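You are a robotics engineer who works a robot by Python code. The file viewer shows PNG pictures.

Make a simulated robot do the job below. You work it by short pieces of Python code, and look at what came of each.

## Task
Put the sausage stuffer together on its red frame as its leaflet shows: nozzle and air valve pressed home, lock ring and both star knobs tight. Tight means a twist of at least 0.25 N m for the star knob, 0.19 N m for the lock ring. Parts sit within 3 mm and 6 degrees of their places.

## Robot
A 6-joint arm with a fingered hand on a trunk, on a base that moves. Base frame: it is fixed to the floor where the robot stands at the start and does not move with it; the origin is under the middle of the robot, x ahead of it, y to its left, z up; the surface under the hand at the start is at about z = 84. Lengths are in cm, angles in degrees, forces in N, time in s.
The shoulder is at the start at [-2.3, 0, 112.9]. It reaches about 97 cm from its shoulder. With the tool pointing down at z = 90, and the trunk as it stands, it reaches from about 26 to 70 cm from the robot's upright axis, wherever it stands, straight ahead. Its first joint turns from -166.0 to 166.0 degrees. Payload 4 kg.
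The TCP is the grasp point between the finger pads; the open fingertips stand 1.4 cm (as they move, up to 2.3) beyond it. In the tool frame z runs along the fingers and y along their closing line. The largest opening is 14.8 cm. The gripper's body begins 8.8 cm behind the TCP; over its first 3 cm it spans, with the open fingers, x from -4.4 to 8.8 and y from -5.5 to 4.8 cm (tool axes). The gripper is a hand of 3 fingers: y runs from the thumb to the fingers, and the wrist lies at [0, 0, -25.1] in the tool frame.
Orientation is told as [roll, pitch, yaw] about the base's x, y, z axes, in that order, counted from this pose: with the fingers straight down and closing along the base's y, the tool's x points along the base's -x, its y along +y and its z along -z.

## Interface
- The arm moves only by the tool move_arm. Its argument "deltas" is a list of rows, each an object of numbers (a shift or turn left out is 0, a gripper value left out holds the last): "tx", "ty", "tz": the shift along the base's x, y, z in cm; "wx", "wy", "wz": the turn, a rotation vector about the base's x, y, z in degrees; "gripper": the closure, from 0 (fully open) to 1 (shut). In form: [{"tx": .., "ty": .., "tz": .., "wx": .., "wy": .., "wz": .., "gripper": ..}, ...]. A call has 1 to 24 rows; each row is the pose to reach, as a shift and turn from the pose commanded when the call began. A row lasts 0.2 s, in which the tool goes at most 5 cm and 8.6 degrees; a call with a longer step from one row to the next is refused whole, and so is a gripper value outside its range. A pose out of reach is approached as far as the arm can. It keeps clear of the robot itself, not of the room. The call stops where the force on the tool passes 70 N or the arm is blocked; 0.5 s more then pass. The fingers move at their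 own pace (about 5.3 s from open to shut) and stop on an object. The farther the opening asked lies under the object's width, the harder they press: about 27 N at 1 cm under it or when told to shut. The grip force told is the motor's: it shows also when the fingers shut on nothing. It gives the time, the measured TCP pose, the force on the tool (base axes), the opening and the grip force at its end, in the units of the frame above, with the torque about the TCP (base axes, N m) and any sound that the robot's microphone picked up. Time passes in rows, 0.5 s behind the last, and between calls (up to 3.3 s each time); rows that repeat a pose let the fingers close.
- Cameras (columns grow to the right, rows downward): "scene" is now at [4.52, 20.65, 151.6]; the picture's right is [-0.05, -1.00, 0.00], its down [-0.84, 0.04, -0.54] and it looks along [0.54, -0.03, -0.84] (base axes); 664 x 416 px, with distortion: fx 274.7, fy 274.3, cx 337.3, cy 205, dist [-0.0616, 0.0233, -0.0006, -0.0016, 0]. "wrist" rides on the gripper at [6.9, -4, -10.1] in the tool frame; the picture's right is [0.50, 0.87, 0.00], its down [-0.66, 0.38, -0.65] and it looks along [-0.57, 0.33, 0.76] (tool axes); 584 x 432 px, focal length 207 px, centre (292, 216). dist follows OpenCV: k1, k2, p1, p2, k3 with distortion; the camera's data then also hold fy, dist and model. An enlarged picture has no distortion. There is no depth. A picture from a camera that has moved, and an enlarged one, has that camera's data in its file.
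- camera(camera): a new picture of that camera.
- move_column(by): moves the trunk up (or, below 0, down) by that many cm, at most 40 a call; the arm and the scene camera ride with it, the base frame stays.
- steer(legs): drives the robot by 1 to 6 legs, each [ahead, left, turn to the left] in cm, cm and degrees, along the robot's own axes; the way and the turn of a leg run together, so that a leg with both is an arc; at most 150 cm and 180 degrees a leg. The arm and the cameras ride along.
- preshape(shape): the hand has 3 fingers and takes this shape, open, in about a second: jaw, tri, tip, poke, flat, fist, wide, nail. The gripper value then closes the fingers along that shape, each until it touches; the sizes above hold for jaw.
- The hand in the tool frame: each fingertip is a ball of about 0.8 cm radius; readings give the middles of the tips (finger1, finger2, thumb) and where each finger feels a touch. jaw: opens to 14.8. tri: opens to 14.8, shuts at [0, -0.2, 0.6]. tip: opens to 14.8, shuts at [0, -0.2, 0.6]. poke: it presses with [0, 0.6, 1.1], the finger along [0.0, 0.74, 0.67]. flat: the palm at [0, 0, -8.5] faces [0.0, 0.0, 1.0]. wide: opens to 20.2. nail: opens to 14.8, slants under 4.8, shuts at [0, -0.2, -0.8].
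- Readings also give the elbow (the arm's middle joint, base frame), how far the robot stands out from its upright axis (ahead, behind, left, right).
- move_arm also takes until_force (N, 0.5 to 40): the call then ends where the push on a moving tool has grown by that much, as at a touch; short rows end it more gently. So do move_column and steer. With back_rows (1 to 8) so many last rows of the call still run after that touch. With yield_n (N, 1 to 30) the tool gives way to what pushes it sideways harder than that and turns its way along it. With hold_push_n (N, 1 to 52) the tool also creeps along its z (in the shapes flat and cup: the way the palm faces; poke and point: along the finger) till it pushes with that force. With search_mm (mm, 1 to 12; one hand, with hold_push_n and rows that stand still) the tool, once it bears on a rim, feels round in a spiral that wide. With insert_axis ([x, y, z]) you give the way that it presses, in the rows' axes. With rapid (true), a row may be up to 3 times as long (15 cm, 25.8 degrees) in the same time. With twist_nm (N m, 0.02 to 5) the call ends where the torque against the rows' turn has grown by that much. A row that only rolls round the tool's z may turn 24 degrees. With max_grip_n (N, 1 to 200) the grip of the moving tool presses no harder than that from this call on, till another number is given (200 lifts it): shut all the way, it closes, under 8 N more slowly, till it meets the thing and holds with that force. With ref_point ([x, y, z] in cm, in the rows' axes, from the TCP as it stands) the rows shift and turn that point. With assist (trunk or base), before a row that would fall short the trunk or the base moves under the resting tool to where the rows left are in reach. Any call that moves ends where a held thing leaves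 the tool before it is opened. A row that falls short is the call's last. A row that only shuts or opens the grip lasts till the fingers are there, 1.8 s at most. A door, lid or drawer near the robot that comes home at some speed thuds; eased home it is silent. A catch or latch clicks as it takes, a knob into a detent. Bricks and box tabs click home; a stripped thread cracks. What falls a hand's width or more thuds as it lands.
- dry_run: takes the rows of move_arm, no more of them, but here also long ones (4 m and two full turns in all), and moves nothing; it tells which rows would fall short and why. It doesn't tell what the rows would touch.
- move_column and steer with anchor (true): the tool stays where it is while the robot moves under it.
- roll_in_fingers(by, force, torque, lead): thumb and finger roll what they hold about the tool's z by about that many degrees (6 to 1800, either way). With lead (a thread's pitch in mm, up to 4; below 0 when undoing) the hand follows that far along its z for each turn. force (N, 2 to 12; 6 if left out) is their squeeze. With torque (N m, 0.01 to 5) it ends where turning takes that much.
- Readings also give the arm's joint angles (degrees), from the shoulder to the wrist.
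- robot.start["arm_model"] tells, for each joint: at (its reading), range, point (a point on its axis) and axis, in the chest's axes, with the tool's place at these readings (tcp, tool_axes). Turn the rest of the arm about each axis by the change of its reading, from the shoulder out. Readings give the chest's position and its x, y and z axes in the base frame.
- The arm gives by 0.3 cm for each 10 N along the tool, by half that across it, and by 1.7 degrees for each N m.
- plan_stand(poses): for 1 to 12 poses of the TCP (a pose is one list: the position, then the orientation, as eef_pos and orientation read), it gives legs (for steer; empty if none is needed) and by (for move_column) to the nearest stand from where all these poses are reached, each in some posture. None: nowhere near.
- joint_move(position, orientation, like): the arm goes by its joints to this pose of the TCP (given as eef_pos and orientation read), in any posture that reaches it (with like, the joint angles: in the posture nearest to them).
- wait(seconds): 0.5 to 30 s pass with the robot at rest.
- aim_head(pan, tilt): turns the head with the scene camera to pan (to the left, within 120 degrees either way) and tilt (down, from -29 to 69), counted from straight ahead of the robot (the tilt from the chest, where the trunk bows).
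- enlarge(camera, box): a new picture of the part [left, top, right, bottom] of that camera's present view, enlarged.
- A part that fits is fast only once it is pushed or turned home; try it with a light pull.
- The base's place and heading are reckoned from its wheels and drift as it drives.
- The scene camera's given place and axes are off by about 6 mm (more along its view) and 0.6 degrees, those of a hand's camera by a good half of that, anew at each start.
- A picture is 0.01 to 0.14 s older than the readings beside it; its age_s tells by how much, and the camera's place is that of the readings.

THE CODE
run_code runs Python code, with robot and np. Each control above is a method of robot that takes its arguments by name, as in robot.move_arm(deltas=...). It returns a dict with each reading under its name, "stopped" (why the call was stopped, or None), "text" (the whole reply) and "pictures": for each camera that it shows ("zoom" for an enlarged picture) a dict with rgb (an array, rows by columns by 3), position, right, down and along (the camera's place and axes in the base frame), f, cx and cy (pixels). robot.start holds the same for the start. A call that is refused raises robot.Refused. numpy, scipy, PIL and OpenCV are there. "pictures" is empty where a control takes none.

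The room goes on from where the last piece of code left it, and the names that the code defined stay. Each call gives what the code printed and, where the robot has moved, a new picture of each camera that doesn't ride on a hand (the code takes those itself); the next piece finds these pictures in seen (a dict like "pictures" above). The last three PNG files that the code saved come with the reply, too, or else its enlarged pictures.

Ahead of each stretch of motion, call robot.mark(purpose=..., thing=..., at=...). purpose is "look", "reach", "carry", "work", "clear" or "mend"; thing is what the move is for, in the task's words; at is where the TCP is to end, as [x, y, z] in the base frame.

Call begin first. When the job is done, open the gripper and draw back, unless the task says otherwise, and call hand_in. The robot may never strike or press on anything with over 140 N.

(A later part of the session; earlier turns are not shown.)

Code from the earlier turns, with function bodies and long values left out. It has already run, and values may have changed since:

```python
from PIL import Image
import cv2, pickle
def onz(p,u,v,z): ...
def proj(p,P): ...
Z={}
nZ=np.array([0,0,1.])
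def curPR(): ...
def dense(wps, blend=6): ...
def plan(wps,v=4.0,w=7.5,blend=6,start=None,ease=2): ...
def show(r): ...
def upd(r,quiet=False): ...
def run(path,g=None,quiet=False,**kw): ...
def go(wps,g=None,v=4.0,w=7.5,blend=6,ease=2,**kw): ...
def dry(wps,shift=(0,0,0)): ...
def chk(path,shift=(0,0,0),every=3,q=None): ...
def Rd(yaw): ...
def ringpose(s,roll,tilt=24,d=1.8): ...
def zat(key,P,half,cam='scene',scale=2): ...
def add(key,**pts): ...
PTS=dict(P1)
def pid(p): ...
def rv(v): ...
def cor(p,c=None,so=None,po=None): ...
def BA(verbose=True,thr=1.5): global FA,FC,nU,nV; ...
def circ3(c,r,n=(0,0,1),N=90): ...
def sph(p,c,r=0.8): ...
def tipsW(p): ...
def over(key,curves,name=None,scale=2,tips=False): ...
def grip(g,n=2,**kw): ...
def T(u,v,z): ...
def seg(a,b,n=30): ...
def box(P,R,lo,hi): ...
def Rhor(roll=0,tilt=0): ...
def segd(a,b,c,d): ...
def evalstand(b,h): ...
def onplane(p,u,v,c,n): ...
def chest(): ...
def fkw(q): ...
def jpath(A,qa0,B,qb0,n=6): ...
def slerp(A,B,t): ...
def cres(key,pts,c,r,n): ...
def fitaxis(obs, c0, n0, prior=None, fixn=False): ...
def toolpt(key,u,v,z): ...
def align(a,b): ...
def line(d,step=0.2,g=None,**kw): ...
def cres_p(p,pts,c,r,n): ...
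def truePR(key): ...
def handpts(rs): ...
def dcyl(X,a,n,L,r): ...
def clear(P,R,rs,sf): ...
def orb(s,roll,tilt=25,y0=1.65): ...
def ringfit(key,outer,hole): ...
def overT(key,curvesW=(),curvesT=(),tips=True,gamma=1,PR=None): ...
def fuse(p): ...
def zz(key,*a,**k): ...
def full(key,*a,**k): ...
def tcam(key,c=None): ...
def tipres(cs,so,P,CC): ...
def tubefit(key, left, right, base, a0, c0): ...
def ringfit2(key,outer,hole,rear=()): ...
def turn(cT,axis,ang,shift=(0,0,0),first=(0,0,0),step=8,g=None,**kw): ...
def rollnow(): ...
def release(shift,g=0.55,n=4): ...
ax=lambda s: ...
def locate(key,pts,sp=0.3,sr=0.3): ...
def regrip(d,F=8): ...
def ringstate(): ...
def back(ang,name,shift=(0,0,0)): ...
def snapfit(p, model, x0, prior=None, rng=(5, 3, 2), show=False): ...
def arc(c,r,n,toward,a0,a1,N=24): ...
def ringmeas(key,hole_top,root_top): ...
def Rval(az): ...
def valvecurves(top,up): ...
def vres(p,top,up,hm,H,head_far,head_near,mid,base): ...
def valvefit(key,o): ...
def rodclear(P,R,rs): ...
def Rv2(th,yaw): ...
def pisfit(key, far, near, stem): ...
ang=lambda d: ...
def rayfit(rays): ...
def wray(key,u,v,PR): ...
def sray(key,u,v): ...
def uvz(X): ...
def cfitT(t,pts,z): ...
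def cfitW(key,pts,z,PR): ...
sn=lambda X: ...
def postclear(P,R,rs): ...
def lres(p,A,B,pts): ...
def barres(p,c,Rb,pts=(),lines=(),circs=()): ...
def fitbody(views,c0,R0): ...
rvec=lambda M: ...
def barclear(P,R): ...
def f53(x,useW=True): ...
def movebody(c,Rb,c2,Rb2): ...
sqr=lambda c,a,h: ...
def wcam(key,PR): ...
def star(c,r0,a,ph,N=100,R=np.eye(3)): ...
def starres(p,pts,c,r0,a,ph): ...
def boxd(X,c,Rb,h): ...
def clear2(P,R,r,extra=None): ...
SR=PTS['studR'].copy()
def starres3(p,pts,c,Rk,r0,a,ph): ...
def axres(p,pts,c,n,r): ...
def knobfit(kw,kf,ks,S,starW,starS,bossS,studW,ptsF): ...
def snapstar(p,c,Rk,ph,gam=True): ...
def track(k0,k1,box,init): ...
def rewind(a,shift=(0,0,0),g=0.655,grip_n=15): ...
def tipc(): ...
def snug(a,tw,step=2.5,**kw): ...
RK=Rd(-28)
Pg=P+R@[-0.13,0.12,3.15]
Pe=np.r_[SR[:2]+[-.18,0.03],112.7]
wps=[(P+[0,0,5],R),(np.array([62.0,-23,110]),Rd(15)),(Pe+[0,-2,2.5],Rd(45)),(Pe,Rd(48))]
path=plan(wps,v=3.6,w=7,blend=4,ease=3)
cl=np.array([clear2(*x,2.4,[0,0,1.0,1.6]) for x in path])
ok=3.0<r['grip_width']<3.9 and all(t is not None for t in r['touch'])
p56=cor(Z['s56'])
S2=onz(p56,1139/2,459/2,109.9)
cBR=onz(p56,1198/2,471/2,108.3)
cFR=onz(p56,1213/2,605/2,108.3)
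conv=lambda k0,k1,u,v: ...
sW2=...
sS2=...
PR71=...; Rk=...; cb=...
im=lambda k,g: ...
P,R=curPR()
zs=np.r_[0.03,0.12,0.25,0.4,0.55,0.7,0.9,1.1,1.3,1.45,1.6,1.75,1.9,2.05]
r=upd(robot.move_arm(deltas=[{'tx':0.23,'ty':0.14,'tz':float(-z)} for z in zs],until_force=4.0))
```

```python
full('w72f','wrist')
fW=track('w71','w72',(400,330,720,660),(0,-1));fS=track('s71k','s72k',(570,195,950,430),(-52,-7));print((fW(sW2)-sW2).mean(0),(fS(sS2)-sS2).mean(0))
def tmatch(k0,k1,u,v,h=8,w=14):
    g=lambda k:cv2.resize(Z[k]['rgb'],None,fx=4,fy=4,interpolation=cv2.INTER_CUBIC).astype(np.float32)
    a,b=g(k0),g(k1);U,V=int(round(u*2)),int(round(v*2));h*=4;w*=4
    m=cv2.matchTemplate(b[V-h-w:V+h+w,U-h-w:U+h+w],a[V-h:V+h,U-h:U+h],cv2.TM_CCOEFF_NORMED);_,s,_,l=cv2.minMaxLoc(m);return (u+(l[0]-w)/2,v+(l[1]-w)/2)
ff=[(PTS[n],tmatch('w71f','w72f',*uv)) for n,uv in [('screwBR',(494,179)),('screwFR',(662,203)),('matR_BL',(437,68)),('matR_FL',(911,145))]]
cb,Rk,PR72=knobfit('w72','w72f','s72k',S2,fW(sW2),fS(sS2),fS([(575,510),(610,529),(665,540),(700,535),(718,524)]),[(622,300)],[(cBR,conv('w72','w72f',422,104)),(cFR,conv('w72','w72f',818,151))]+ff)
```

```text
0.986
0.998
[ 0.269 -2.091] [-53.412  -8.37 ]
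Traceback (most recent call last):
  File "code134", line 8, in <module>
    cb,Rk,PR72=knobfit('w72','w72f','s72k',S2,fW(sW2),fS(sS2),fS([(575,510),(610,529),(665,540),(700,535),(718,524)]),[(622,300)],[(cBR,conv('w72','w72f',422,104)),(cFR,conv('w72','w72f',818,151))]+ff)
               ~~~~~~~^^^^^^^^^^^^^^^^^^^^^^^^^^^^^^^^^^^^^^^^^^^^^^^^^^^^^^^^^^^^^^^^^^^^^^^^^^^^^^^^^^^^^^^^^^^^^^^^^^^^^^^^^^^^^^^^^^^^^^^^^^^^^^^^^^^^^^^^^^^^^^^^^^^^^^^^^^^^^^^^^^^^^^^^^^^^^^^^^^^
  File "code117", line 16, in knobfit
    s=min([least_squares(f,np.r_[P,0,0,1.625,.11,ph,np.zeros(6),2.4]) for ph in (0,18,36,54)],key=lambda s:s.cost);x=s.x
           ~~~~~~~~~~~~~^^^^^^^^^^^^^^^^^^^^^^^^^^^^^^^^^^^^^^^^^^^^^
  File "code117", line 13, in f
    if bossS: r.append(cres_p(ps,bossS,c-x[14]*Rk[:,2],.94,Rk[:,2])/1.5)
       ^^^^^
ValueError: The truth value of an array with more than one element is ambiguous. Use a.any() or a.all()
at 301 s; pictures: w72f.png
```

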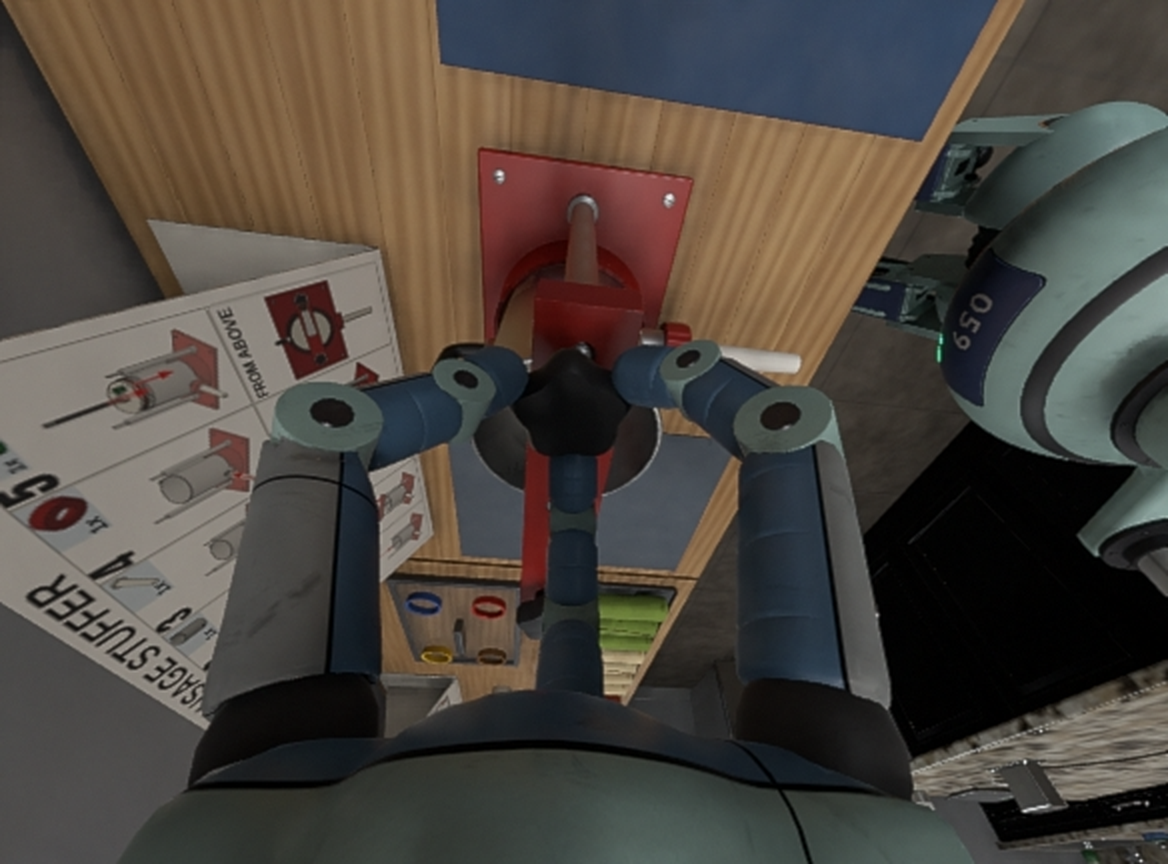

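```python
cb,Rk,PR72=knobfit('w72','w72f','s72k',S2,fW(sW2),fS(sS2),list(fS([(575,510),(610,529),(665,540),(700,535),(718,524)])),[(622,300)],[(cBR,conv('w72','w72f',422,104)),(cFR,conv('w72','w72f',818,151))]+ff)
```

```text
[ 0.9  0.2 -0.6  0.5 -0.3 -1.2  0.4  1.3  0.2 -0.5  0.2 -0.6  0.3  0.   0.2 -0.4  1.4 -0.3 -0.4 -1.5  0.4  0.  -0.4  0.2 -0.3 -0.9  0.3  0.7 -0.5 -0.4  0.6
  0.1  1.7 -0.7 -1.2 -0.1  0.3  0.2  0.1 -0.7 -0.2 -0.2 -0.2  0.   0.  -0.7 -0.8 -0.4 -0.3  1.  -0.1  1.  -0.3 -0.2  0.1 -1.1 -0.   0.8 -1.2 -0.   0.6  0.2
 -0.1  0.  -0.2 -1.5 -0.1]
[ 63.983  -1.522 112.201   0.048  -0.366   1.623   0.105  43.887   0.244  -0.351  -0.001   0.165   0.059  -0.042   2.246] sd [0.015 0.017 0.016 0.358 0.37 ]
bottom - stud [ 0.288 -0.012  0.055] top in tool [-0.187  0.075  0.109] axis in tool [0.096 0.195]
at 301 s; pictures: none, as the robot has not moved
```

```python
P,R=curPR();tgt=P[:2]+[-0.28,0.01]
r=upd(robot.move_arm(deltas=[{'tx':-0.1,'tz':0.1},{'tx':-0.26,'tz':0.1}]))
P1,_=curPR();e=tgt-P1[:2];print('left over',e);e=np.where(np.abs(e)>0.07,0.6*e,0)
zs=np.r_[0.12,0.25,0.4,0.55,0.7,0.9,1.1,1.25,1.4,1.55,1.7,1.85]
r=upd(robot.move_arm(deltas=[{'tx':float(e[0]),'ty':float(e[1]),'tz':float(-z)} for z in zs],until_force=4.0))
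print(curPR()[0]-P)
zz('w73',[215,135,365,255],'wrist');zat('s73k',SR+[0,0,1],4)
```

```text
t: 301.6 | eef_pos: [63.42, -1.5, 112.3] | orientation: [-0.2, -0.1, 48.2] | contact_force: [-0.3, 0.1, 0.5] | ft_torque: [-0.01, -0.01, -0.01] | grip_width: 3.54 | finger_force: 14.8 | fingertips: [[2.15, 1.1, 0.49], [-1.97, 1.12, 0.48], [-0.02, -2.47, 0.47]] | touch: [[1.76, 0.81, 0.42], [-1.7, 0.89, 0.5], [0.04, -1.96, 0.44]] | joint angles: [25.3, 14.6, 0.0, 90.2, 3.3, 68.5, -163.9] | joints allow a turn about the tool's z of: [330.0, 0.0]
left over [-0.03  0.15]
t: 302.7 | eef_pos: [63.51, -1.39, 112.19] | orientation: [-0.2, 0.0, 48.2] | contact_force: [-0.1, -1.1, 1.4] | ft_torque: [-0.03, 0.01, -0.02] | grip_width: 3.54 | finger_force: 14.3 | fingertips: [[2.15, 1.1, 0.49], [-1.97, 1.12, 0.48], [-0.02, -2.47, 0.47]] | touch: [[1.71, 0.78, 0.5], [-1.68, 0.87, 0.48], [0.06, -2.03, 0.52]] | joint angles: [25.2, 14.5, 0.0, 90.3, 3.2, 68.3, -163.8] | joints allow a turn about the tool's z of: [330.0, 0.0] | stopped in row 3: the force on the tool changed by as much as was asked; the commanded pose now lies on the row's line, as far along as the tool got
[-0.16 -0.03 -0.12]
at 303 s; pictures: scene, w73.png, s73k.png
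```

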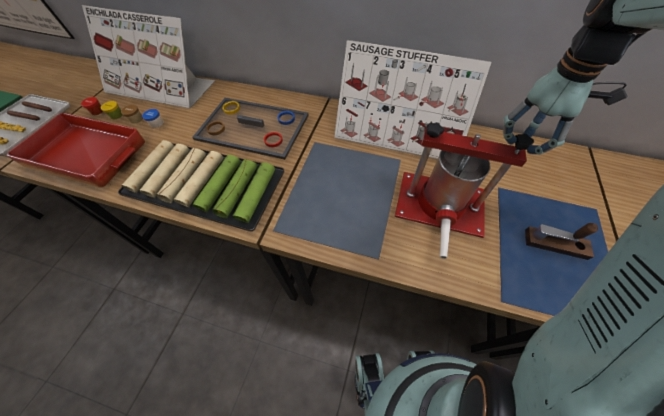

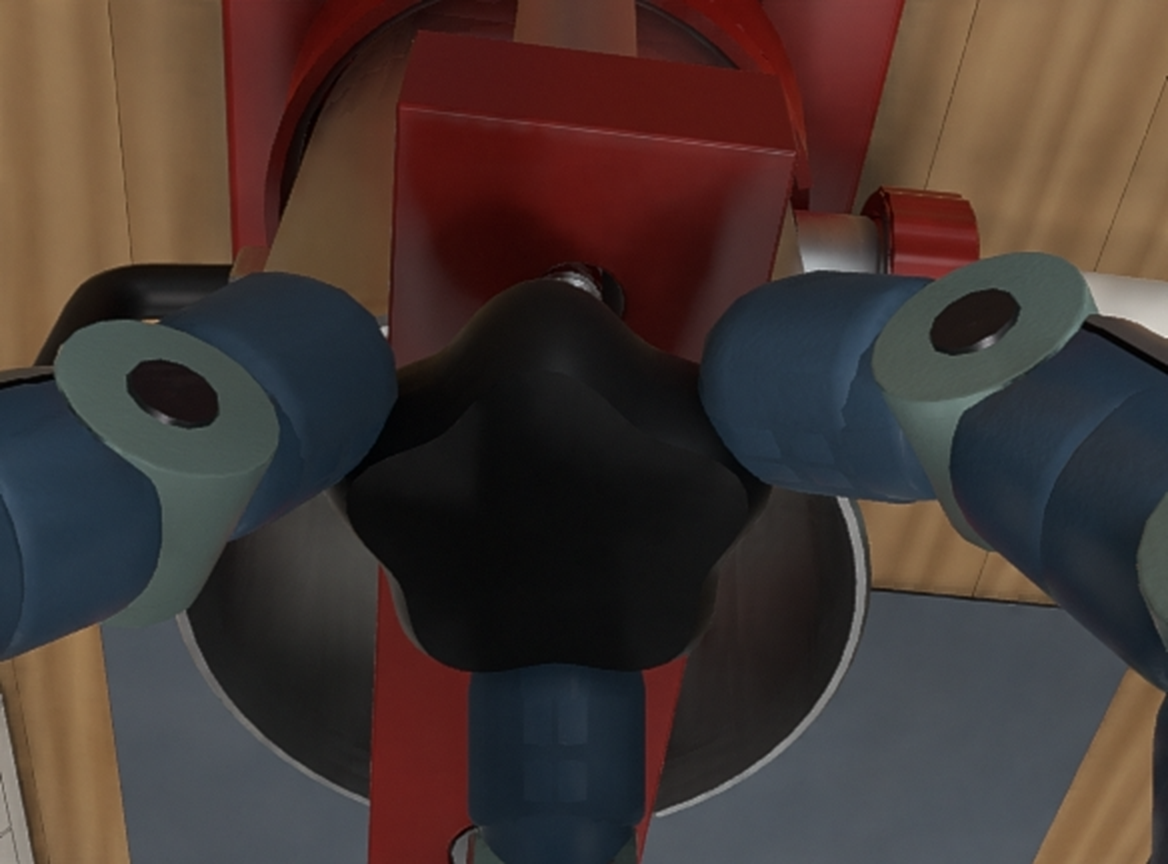

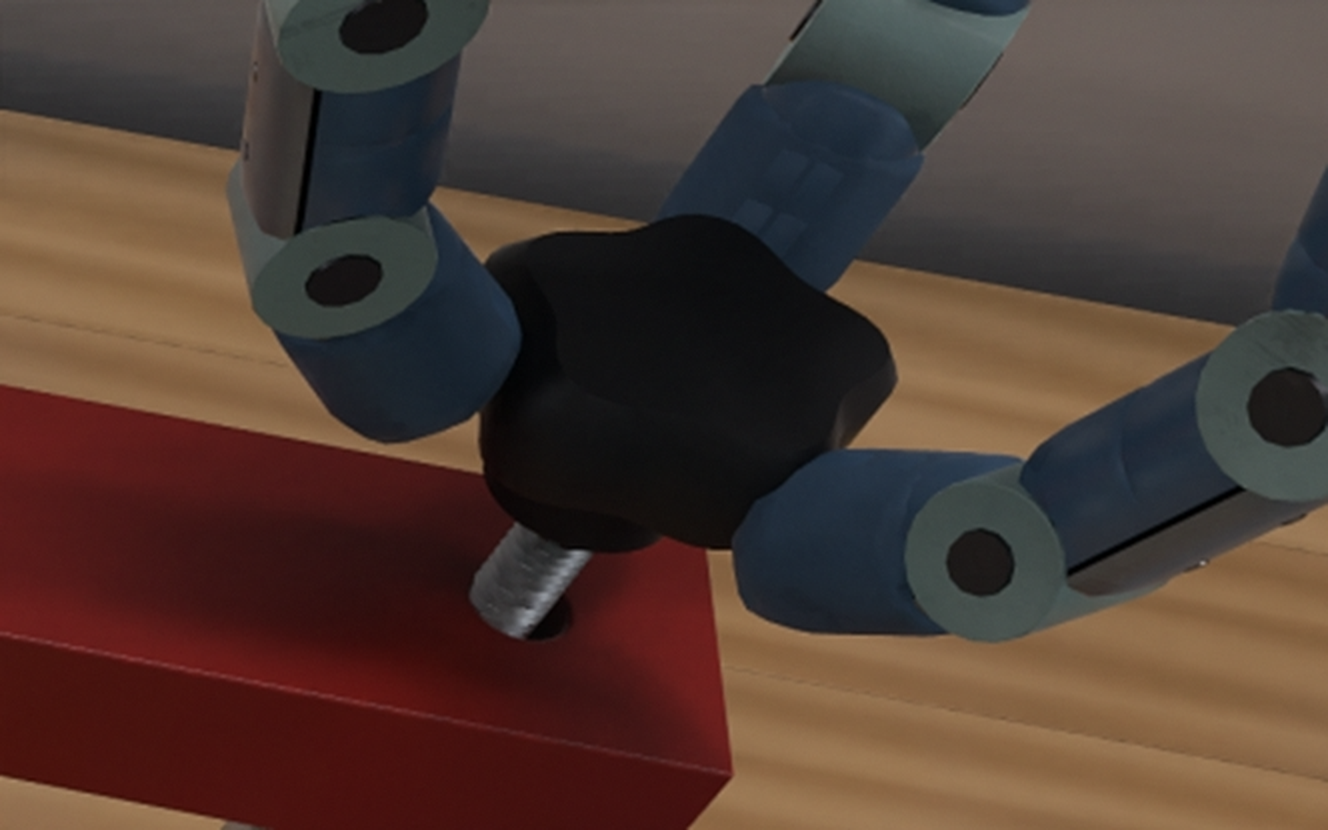

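```python
full('w73f','wrist',0)
fW=track('w71','w73',(400,330,720,660),(0,-1));fS=track('s71k','s73k',(570,195,950,430),(-59,15));print((fW(sW2)-sW2).mean(0),(fS(sS2)-sS2).mean(0))
ff=[(PTS[n],tmatch('w71f','w73f',*uv)) for n,uv in [('screwBR',(494,179)),('screwFR',(662,203)),('matR_BL',(437,68)),('matR_FL',(911,145))]]
cb,Rk,PR73=knobfit('w73','w73f','s73k',S2,fW(sW2),fS(sS2),list(fS([(575,510),(610,529),(665,540),(700,535),(718,524)])),[(601,298)],[(cBR,conv('w73','w73f',399,106)),(cFR,conv('w73','w73f',796,153))]+ff)
```

```text
0.986
0.997
[-1.086 -2.057] [-59.241  15.436]
[ 1.1  0.3 -0.6  0.3 -0.6 -1.3  0.3  1.   0.2 -0.2  0.4 -0.5  0.3 -0.   0.  -0.7  1.4 -0.2 -0.4 -1.5  0.1 -0.1 -0.4  0.2 -0.3 -0.8  0.6  1.  -0.4 -0.4  0.9
  0.1  1.6 -0.5 -1.  -0.1  0.3  0.4 -0.1 -0.7  0.  -0.1 -0.3 -0.2 -0.3 -1.1 -0.7 -0.3 -0.1  0.7 -0.1  1.2 -0.2 -0.1  0.2 -1.2  0.   0.6 -0.9  0.   0.7 -0.2
 -0.1 -0.1 -0.2 -1.2 -0. ]
[ 63.772  -1.445 112.077  -0.214  -0.341   1.624  -0.105   7.43    0.178  -0.257   0.013   0.224  -0.064  -0.025   2.279] sd [0.015 0.017 0.016 0.359 0.371]
bottom - stud [ 0.076  0.053 -0.102] top in tool [-0.205  0.072  0.127] axis in tool [-0.142  0.299]
at 303 s; pictures: none, as the robot has not moved
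```

```python
P,R=curPR()
zs=np.r_[0.03,0.13,0.28,0.43,0.6,0.75,0.9,1.05,1.2,1.35,1.5]
r=upd(robot.move_arm(deltas=[{'tx':-0.08,'ty':-0.07,'tz':float(-z)} for z in zs],until_force=5.0))
print(curPR()[0]-P)
zz('w74',[215,135,365,255],'wrist');zat('s74k',SR+[0,0,1],4)
```

```text
t: 305.5 | eef_pos: [63.41, -1.49, 111.24] | orientation: [-0.2, -0.1, 48.3] | contact_force: [0.2, -0.3, 0.8] | ft_torque: [-0.01, -0.02, 0.02] | grip_width: 3.56 | finger_force: 15.2 | fingertips: [[2.15, 1.1, 0.49], [-1.97, 1.12, 0.48], [-0.02, -2.47, 0.47]] | touch: [[1.74, 0.8, 0.49], [-1.58, 0.84, 0.44], [0.11, -1.93, 0.46]] | joint angles: [25.2, 14.8, 0.0, 91.6, 3.3, 66.7, -164.0] | joints allow a turn about the tool's z of: [330.0, 0.0] | stopped in row 11: the force on the tool changed by as much as was asked; the commanded pose now lies on the row's line, as far along as the tool got
[-0.1  -0.1  -0.95]
at 306 s; pictures: scene, w74.png, s74k.png
```

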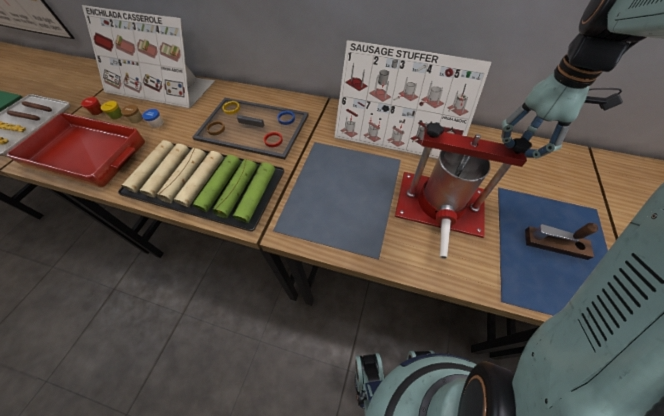

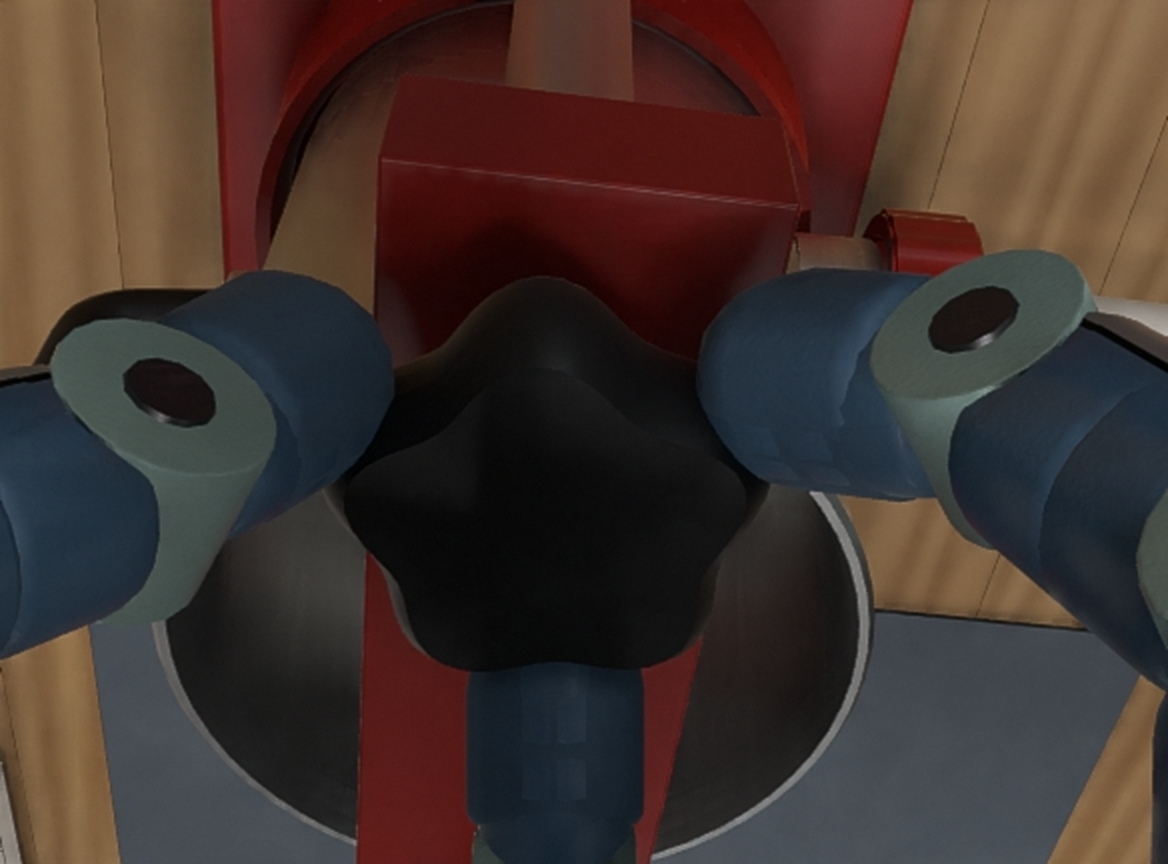

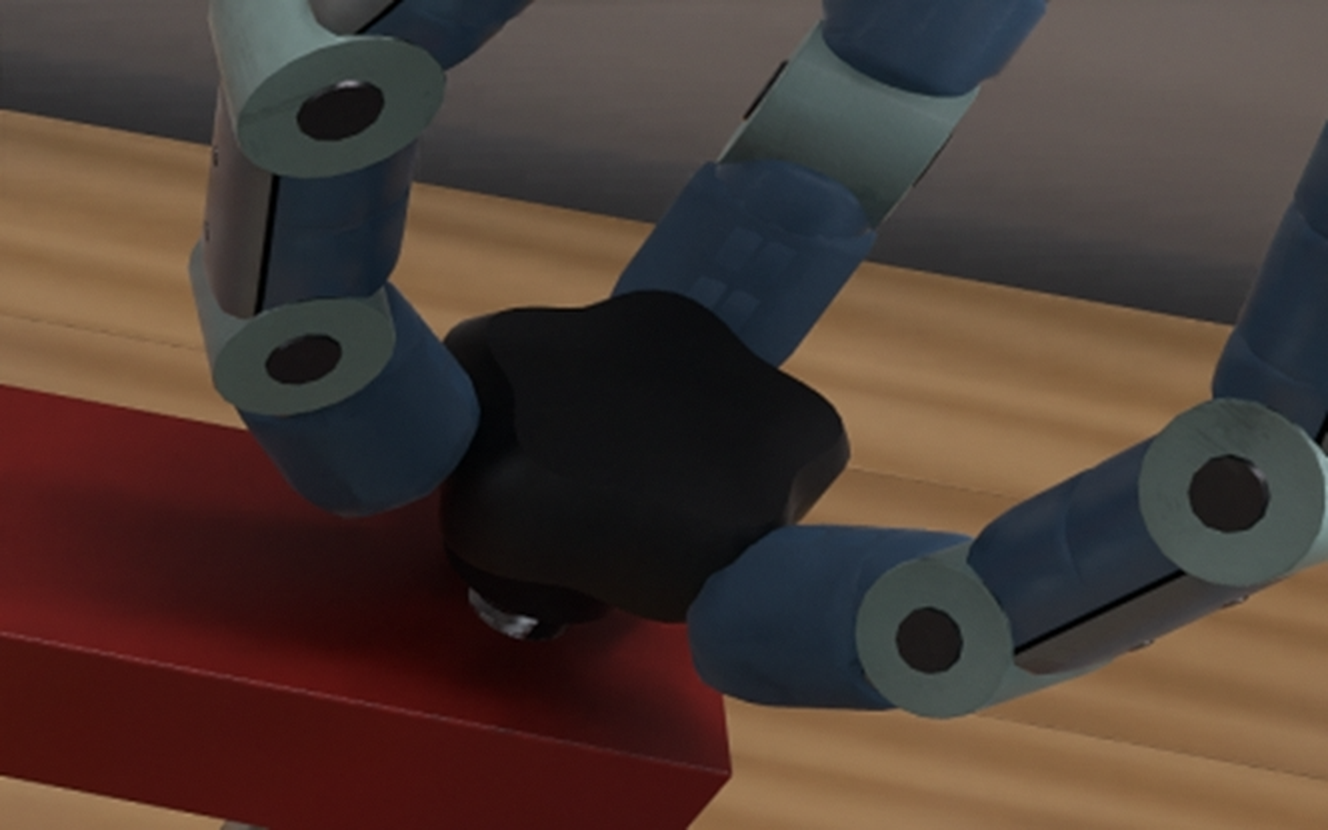

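```python
P,R=curPR();robot.mark(purpose='work',thing='star knob',at=[float(P[0]),float(P[1]),110.4])
cK=np.array([-0.02,-0.07,0])
r=turn(cK,-nZ,325,shift=(0,0,-0.16),first=(0,0,-0.12),step=18,twist_nm=0.15)
if not r['stopped']:
    P,R=curPR();F=np.array(r['contact_force']);r=rewind(325,R@cK+[0.02*F[0],0.02*F[1],0])
    r=turn(np.zeros(3),-nZ,325,shift=(0,0,-0.115),step=18,twist_nm=0.15)
zz('w75',[215,135,365,255],'wrist');zat('s75k',SR+[0,0,1],4)
```

```text
t: 309.9 | eef_pos: [63.34, -1.51, 111.02] | orientation: [0.2, 0.0, 83.3] | contact_force: [-0.1, -2.2, 4.9] | ft_torque: [-0.05, -0.02, 0.02] | grip_width: 3.66 | finger_force: 15.0 | fingertips: [[2.26, 1.01, 0.45], [-1.97, 1.12, 0.48], [-0.02, -2.47, 0.47]] | touch: [[1.79, 0.68, 0.5], [-1.51, 0.86, 0.51], [0.04, -2.06, 0.48]] | joint angles: [25.2, 15.2, 0.0, 91.4, 3.3, 67.0, 161.0] | joints allow a turn about the tool's z of: [10.0, -330.0]
t: 316.2 | eef_pos: [63.52, -1.39, 110.64] | orientation: [0.3, -0.1, 48.0] | contact_force: [2.0, -1.1, -0.9] | ft_torque: [-0.02, -0.01, 0.04] | grip_width: 3.19 | finger_force: 15.1 | fingertips: [[2.09, 1.18, 0.58], [-1.91, 1.11, 0.59], [-0.02, -2.38, 0.6]] | touch: [[1.65, 0.92, 0.66], [-1.51, 0.92, 0.62], [0.15, -2.05, 0.58]] | joint angles: [25.2, 15.4, 0.0, 91.4, 3.5, 66.8, -163.8] | joints allow a turn about the tool's z of: [330.0, 0.0]
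t: 320.6 | eef_pos: [63.43, -1.43, 110.56] | orientation: [0.2, -0.2, 83.1] | contact_force: [-1.1, 0.7, 0.0] | ft_torque: [-0.01, -0.05, 0.05] | grip_width: 3.22 | finger_force: 15.5 | fingertips: [[2.04, 1.27, 0.56], [-1.91, 1.11, 0.59], [-0.02, -2.38, 0.6]] | touch: [[1.81, 0.92, 0.57], [-1.48, 0.8, 0.57], [0.11, -1.99, 0.62]] | joint angles: [25.2, 15.4, 0.0, 91.7, 3.5, 66.6, 161.1] | joints allow a turn about the tool's z of: [10.0, -330.0]
at 321 s; pictures: scene, w75.png, s75k.png
```

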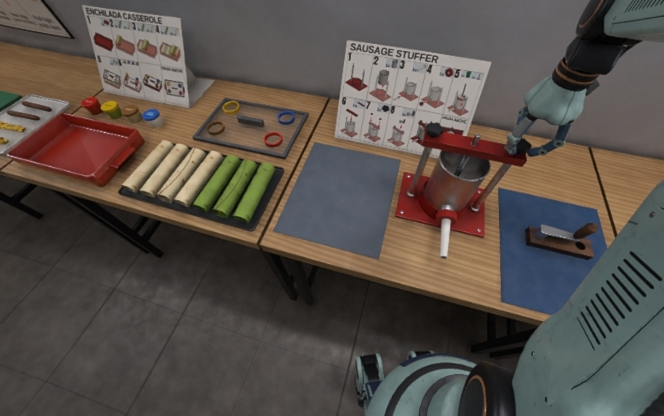

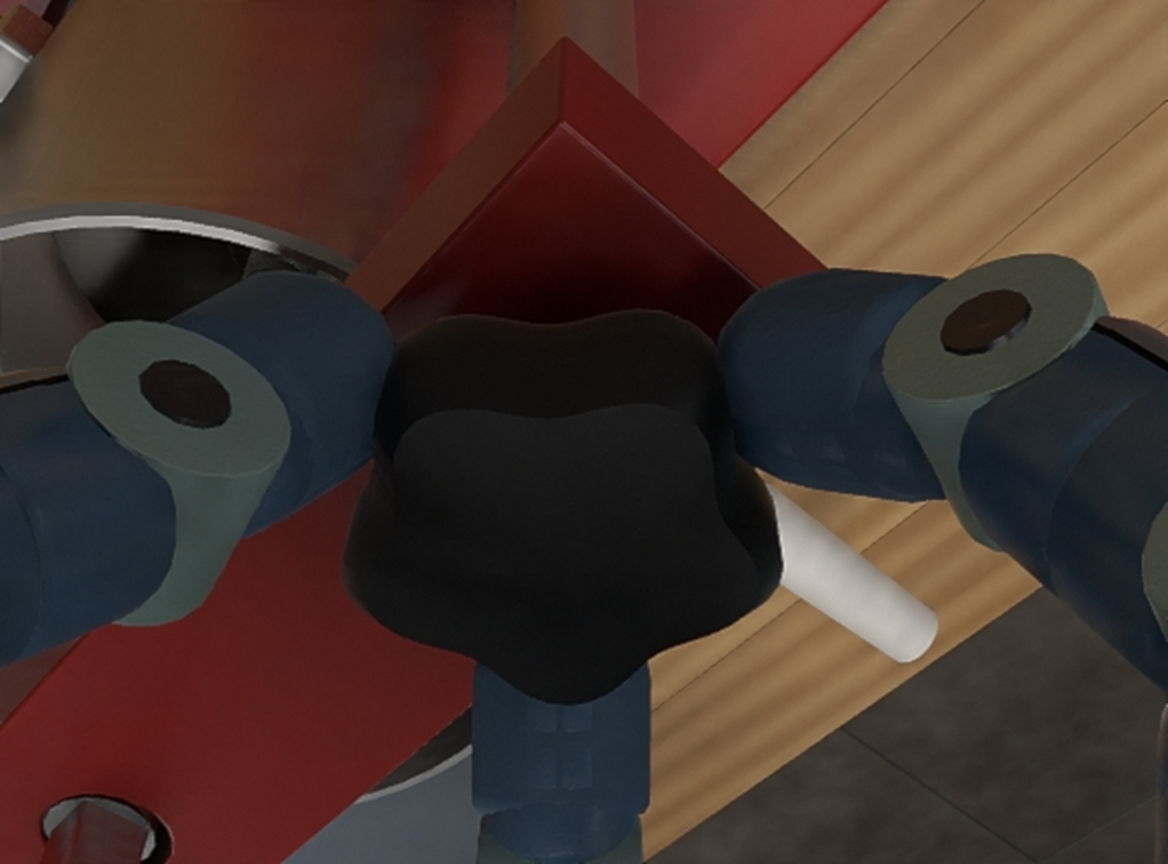

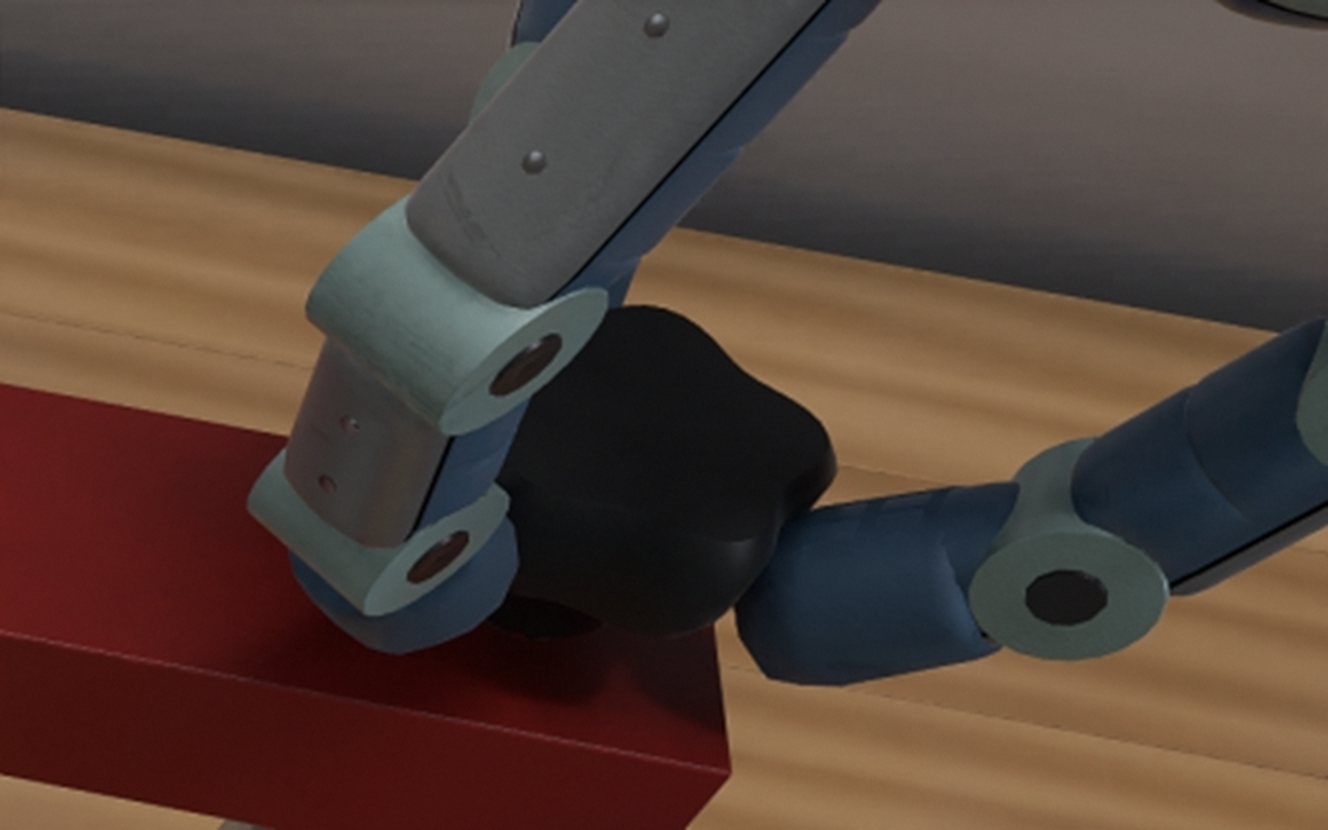

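```python
for a,b,st,gn in ((325,325,18,15),(325,325,15,15),(285,245,10.7,20)):
    r=rewind(a,[0,0,0.05],grip_n=gn)
    r=turn(np.zeros(3),-nZ,b,shift=(0,0,-0.125*b/360),step=st,twist_nm=0.15)
    if r['stopped']: break
zz('w76',[215,135,365,255],'wrist');zat('s76k',SR+[0,0,1],4)
```

```text
t: 326.5 | eef_pos: [63.56, -1.49, 110.78] | orientation: [0.1, 0.1, 48.3] | contact_force: [0.3, -0.4, 0.0] | ft_torque: [-0.04, 0.02, 0.02] | grip_width: 3.3 | finger_force: 10.2 | fingertips: [[2.15, 1.28, 0.65], [-1.97, 1.2, 0.43], [-0.02, -2.38, 0.6]] | touch: [[1.73, 0.94, 0.69], [-1.53, 0.88, 0.47], [0.13, -1.86, 0.61]] | joint angles: [25.2, 15.4, 0.0, 91.5, 3.4, 66.6, -164.0] | joints allow a turn about the tool's z of: [330.0, 0.0]
t: 331.0 | eef_pos: [63.52, -1.56, 110.58] | orientation: [-0.1, 0.3, 83.1] | contact_force: [-1.3, 1.0, 0.2] | ft_torque: [-0.05, 0.01, 0.04] | grip_width: 3.22 | finger_force: 10.9 | fingertips: [[2.22, 1.21, 0.58], [-1.93, 1.17, 0.49], [-0.02, -2.38, 0.6]] | touch: [[1.76, 0.88, 0.64], [-1.45, 0.82, 0.52], [0.11, -1.92, 0.6]] | joint angles: [25.1, 15.2, 0.0, 92.0, 3.3, 66.0, 161.2] | joints allow a turn about the tool's z of: [10.0, -330.0]
t: 336.9 | eef_pos: [63.49, -1.61, 110.55] | orientation: [0.0, 0.0, 48.1] | contact_force: [0.8, -1.1, 0.1] | ft_torque: [-0.02, 0.05, 0.05] | grip_width: 3.5 | finger_force: 10.4 | fingertips: [[2.09, 1.17, 0.56], [-2.01, 1.15, 0.43], [-0.02, -2.54, 0.5]] | touch: [[1.65, 0.93, 0.56], [-1.52, 0.95, 0.5], [0.05, -2.03, 0.53]] | joint angles: [25.2, 15.4, 0.0, 91.8, 3.4, 66.3, -163.9] | joints allow a turn about the tool's z of: [330.0, 0.0]
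t: 342.0 | eef_pos: [63.45, -1.37, 110.46] | orientation: [0.2, 0.2, 83.4] | contact_force: [-0.3, 0.0, -0.4] | ft_torque: [-0.04, -0.03, 0.03] | grip_width: 3.42 | finger_force: 15.2 | fingertips: [[2.25, 1.18, 0.65], [-1.86, 1.21, 0.51], [-0.02, -2.54, 0.5]] | touch: [[1.76, 0.88, 0.63], [-1.6, 0.85, 0.49], [0.09, -1.97, 0.5]] | joint angles: [25.0, 15.4, 0.0, 92.0, 3.1, 66.1, 161.1] | joints allow a turn about the tool's z of: [10.0, -330.0]
t: 347.9 | eef_pos: [63.55, -1.52, 110.65] | orientation: [0.1, -0.1, 8.3] | contact_force: [2.1, -3.1, 0.8] | ft_torque: [-0.06, 0.01, 0.03] | grip_width: 3.38 | finger_force: 20.0 | fingertips: [[2.05, 1.19, 0.66], [-1.99, 1.08, 0.51], [-0.04, -2.5, 0.58]] | touch: [[1.65, 0.92, 0.57], [-1.57, 0.81, 0.49], [-0.01, -1.99, 0.66]] | joint angles: [25.2, 15.3, 0.0, 91.9, 3.5, 66.1, -124.1] | joints allow a turn about the tool's z of: [290.0, -40.0]
t: 352.8 | eef_pos: [63.4, -1.53, 110.49] | orientation: [0.2, 0.1, 153.0] | contact_force: [0.4, -3.5, 0.6] | ft_torque: [-0.03, -0.07, 0.13] | grip_width: 3.32 | finger_force: 19.8 | fingertips: [[2.27, 1.02, 0.54], [-1.92, 1.24, 0.48], [0.02, -2.42, 0.58]] | touch: [[1.71, 0.77, 0.58], [-1.46, 1.03, 0.6], [-0.14, -1.98, 0.59]] | joint angles: [25.3, 15.2, 0.0, 92.2, 3.3, 65.9, 91.2] | joints allow a turn about the tool's z of: [80.0, -260.0] | stopped in row 22: the torque grew by the amount asked; the commanded pose is now the measured one
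at 353 s; pictures: scene, w76.png, s76k.png
```

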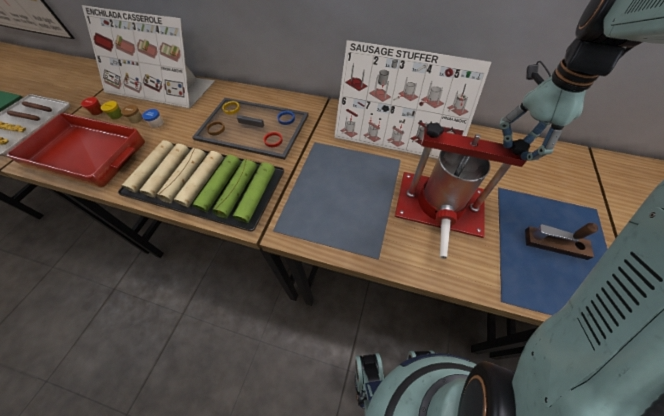

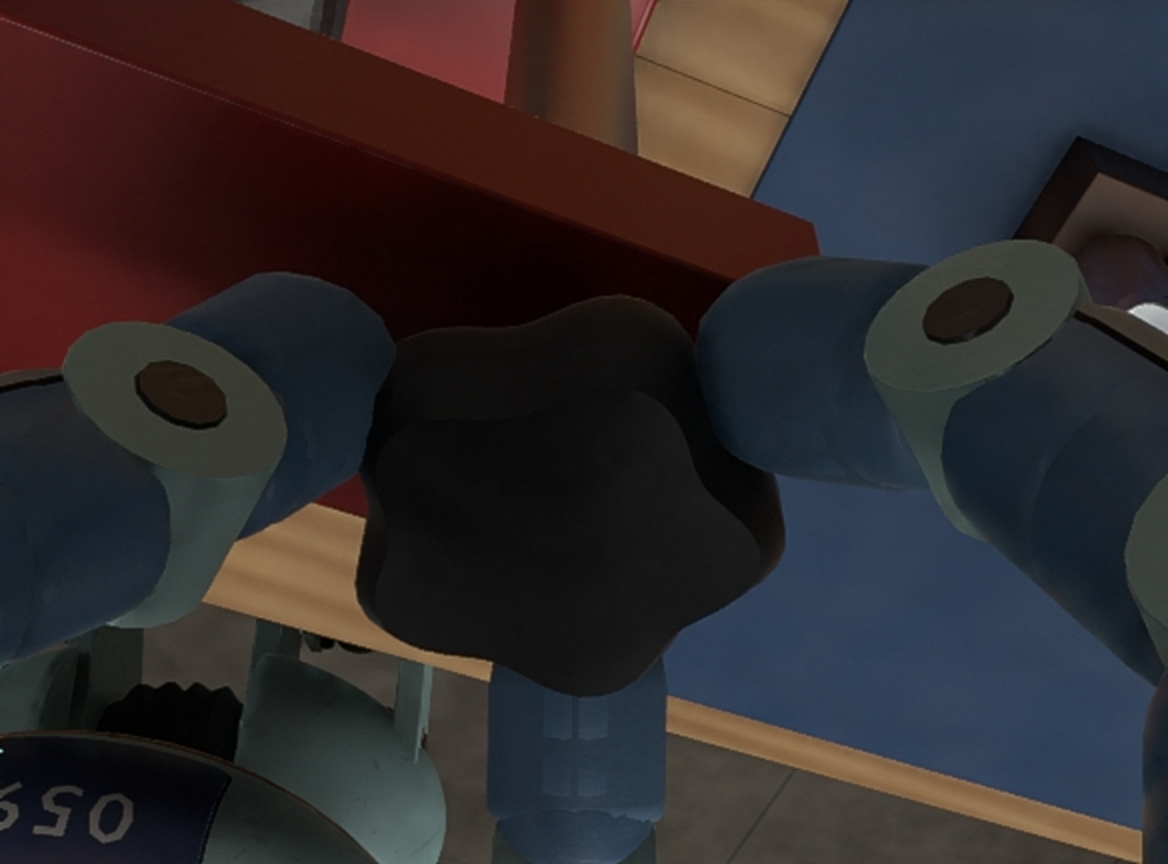

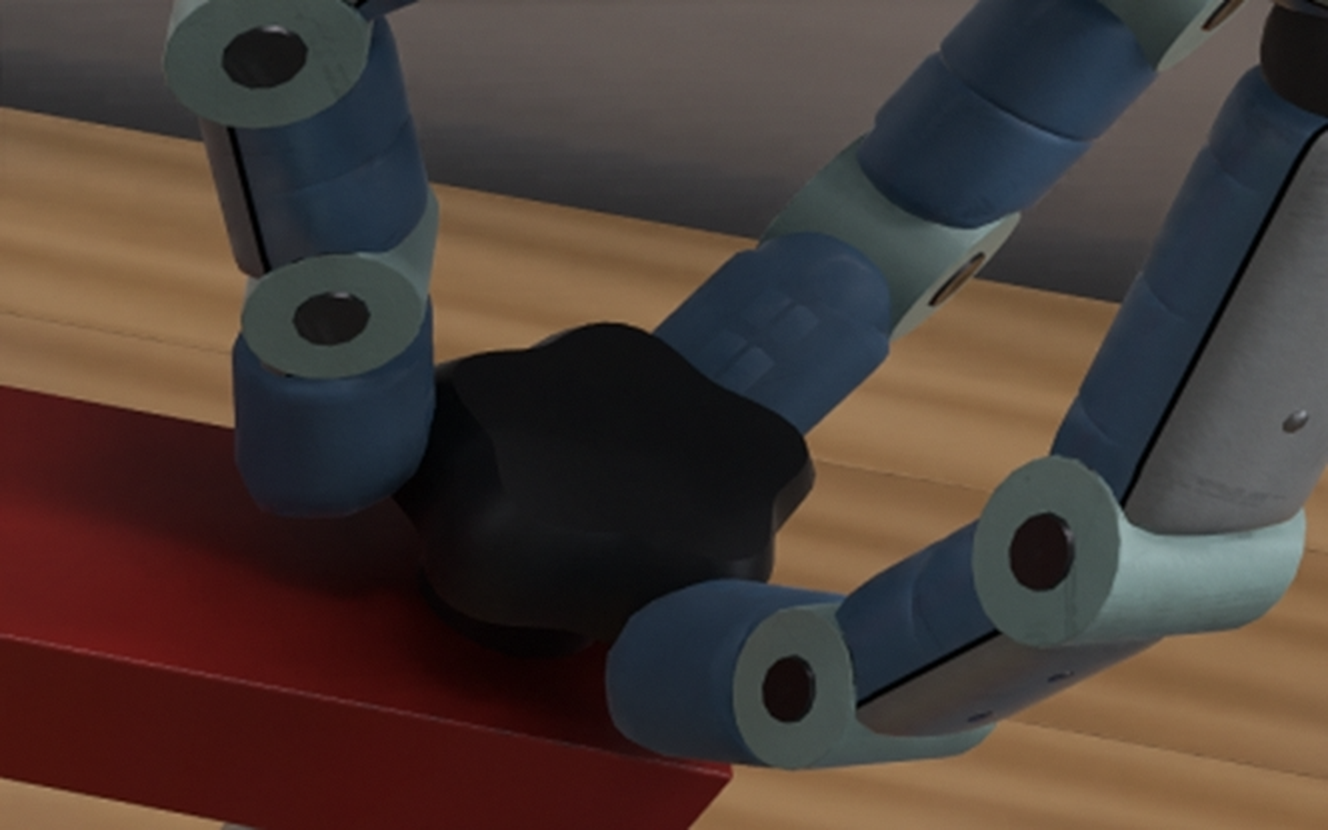

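```python
r=snug(18,0.29)
zat('s77k',SR+[0,0,1],4);zat('s77c',[52.5,-19.5,90],6.5);full('w77f','wrist')
```

```text
t: 355.2 | eef_pos: [63.42, -1.56, 110.48] | orientation: [-0.1, 0.2, 143.6] | contact_force: [0.4, -2.5, 0.4] | ft_torque: [-0.01, 0.01, 0.39] | grip_width: 3.32 | finger_force: 20.0 | fingertips: [[2.09, 1.1, 0.6], [-1.95, 1.22, 0.5], [-0.02, -2.49, 0.55]] | touch: [[1.69, 0.74, 0.53], [-1.59, 0.91, 0.49], [-0.05, -1.97, 0.64]] | joint angles: [25.3, 15.2, 0.0, 92.2, 3.4, 65.8, 100.5] | joints allow a turn about the tool's z of: [70.0, -270.0] | stopped in row 6: the torque grew by the amount asked; the commanded pose is now the measured one
at 355 s; pictures: scene, s77k.png, s77c.png, w77f.png
```

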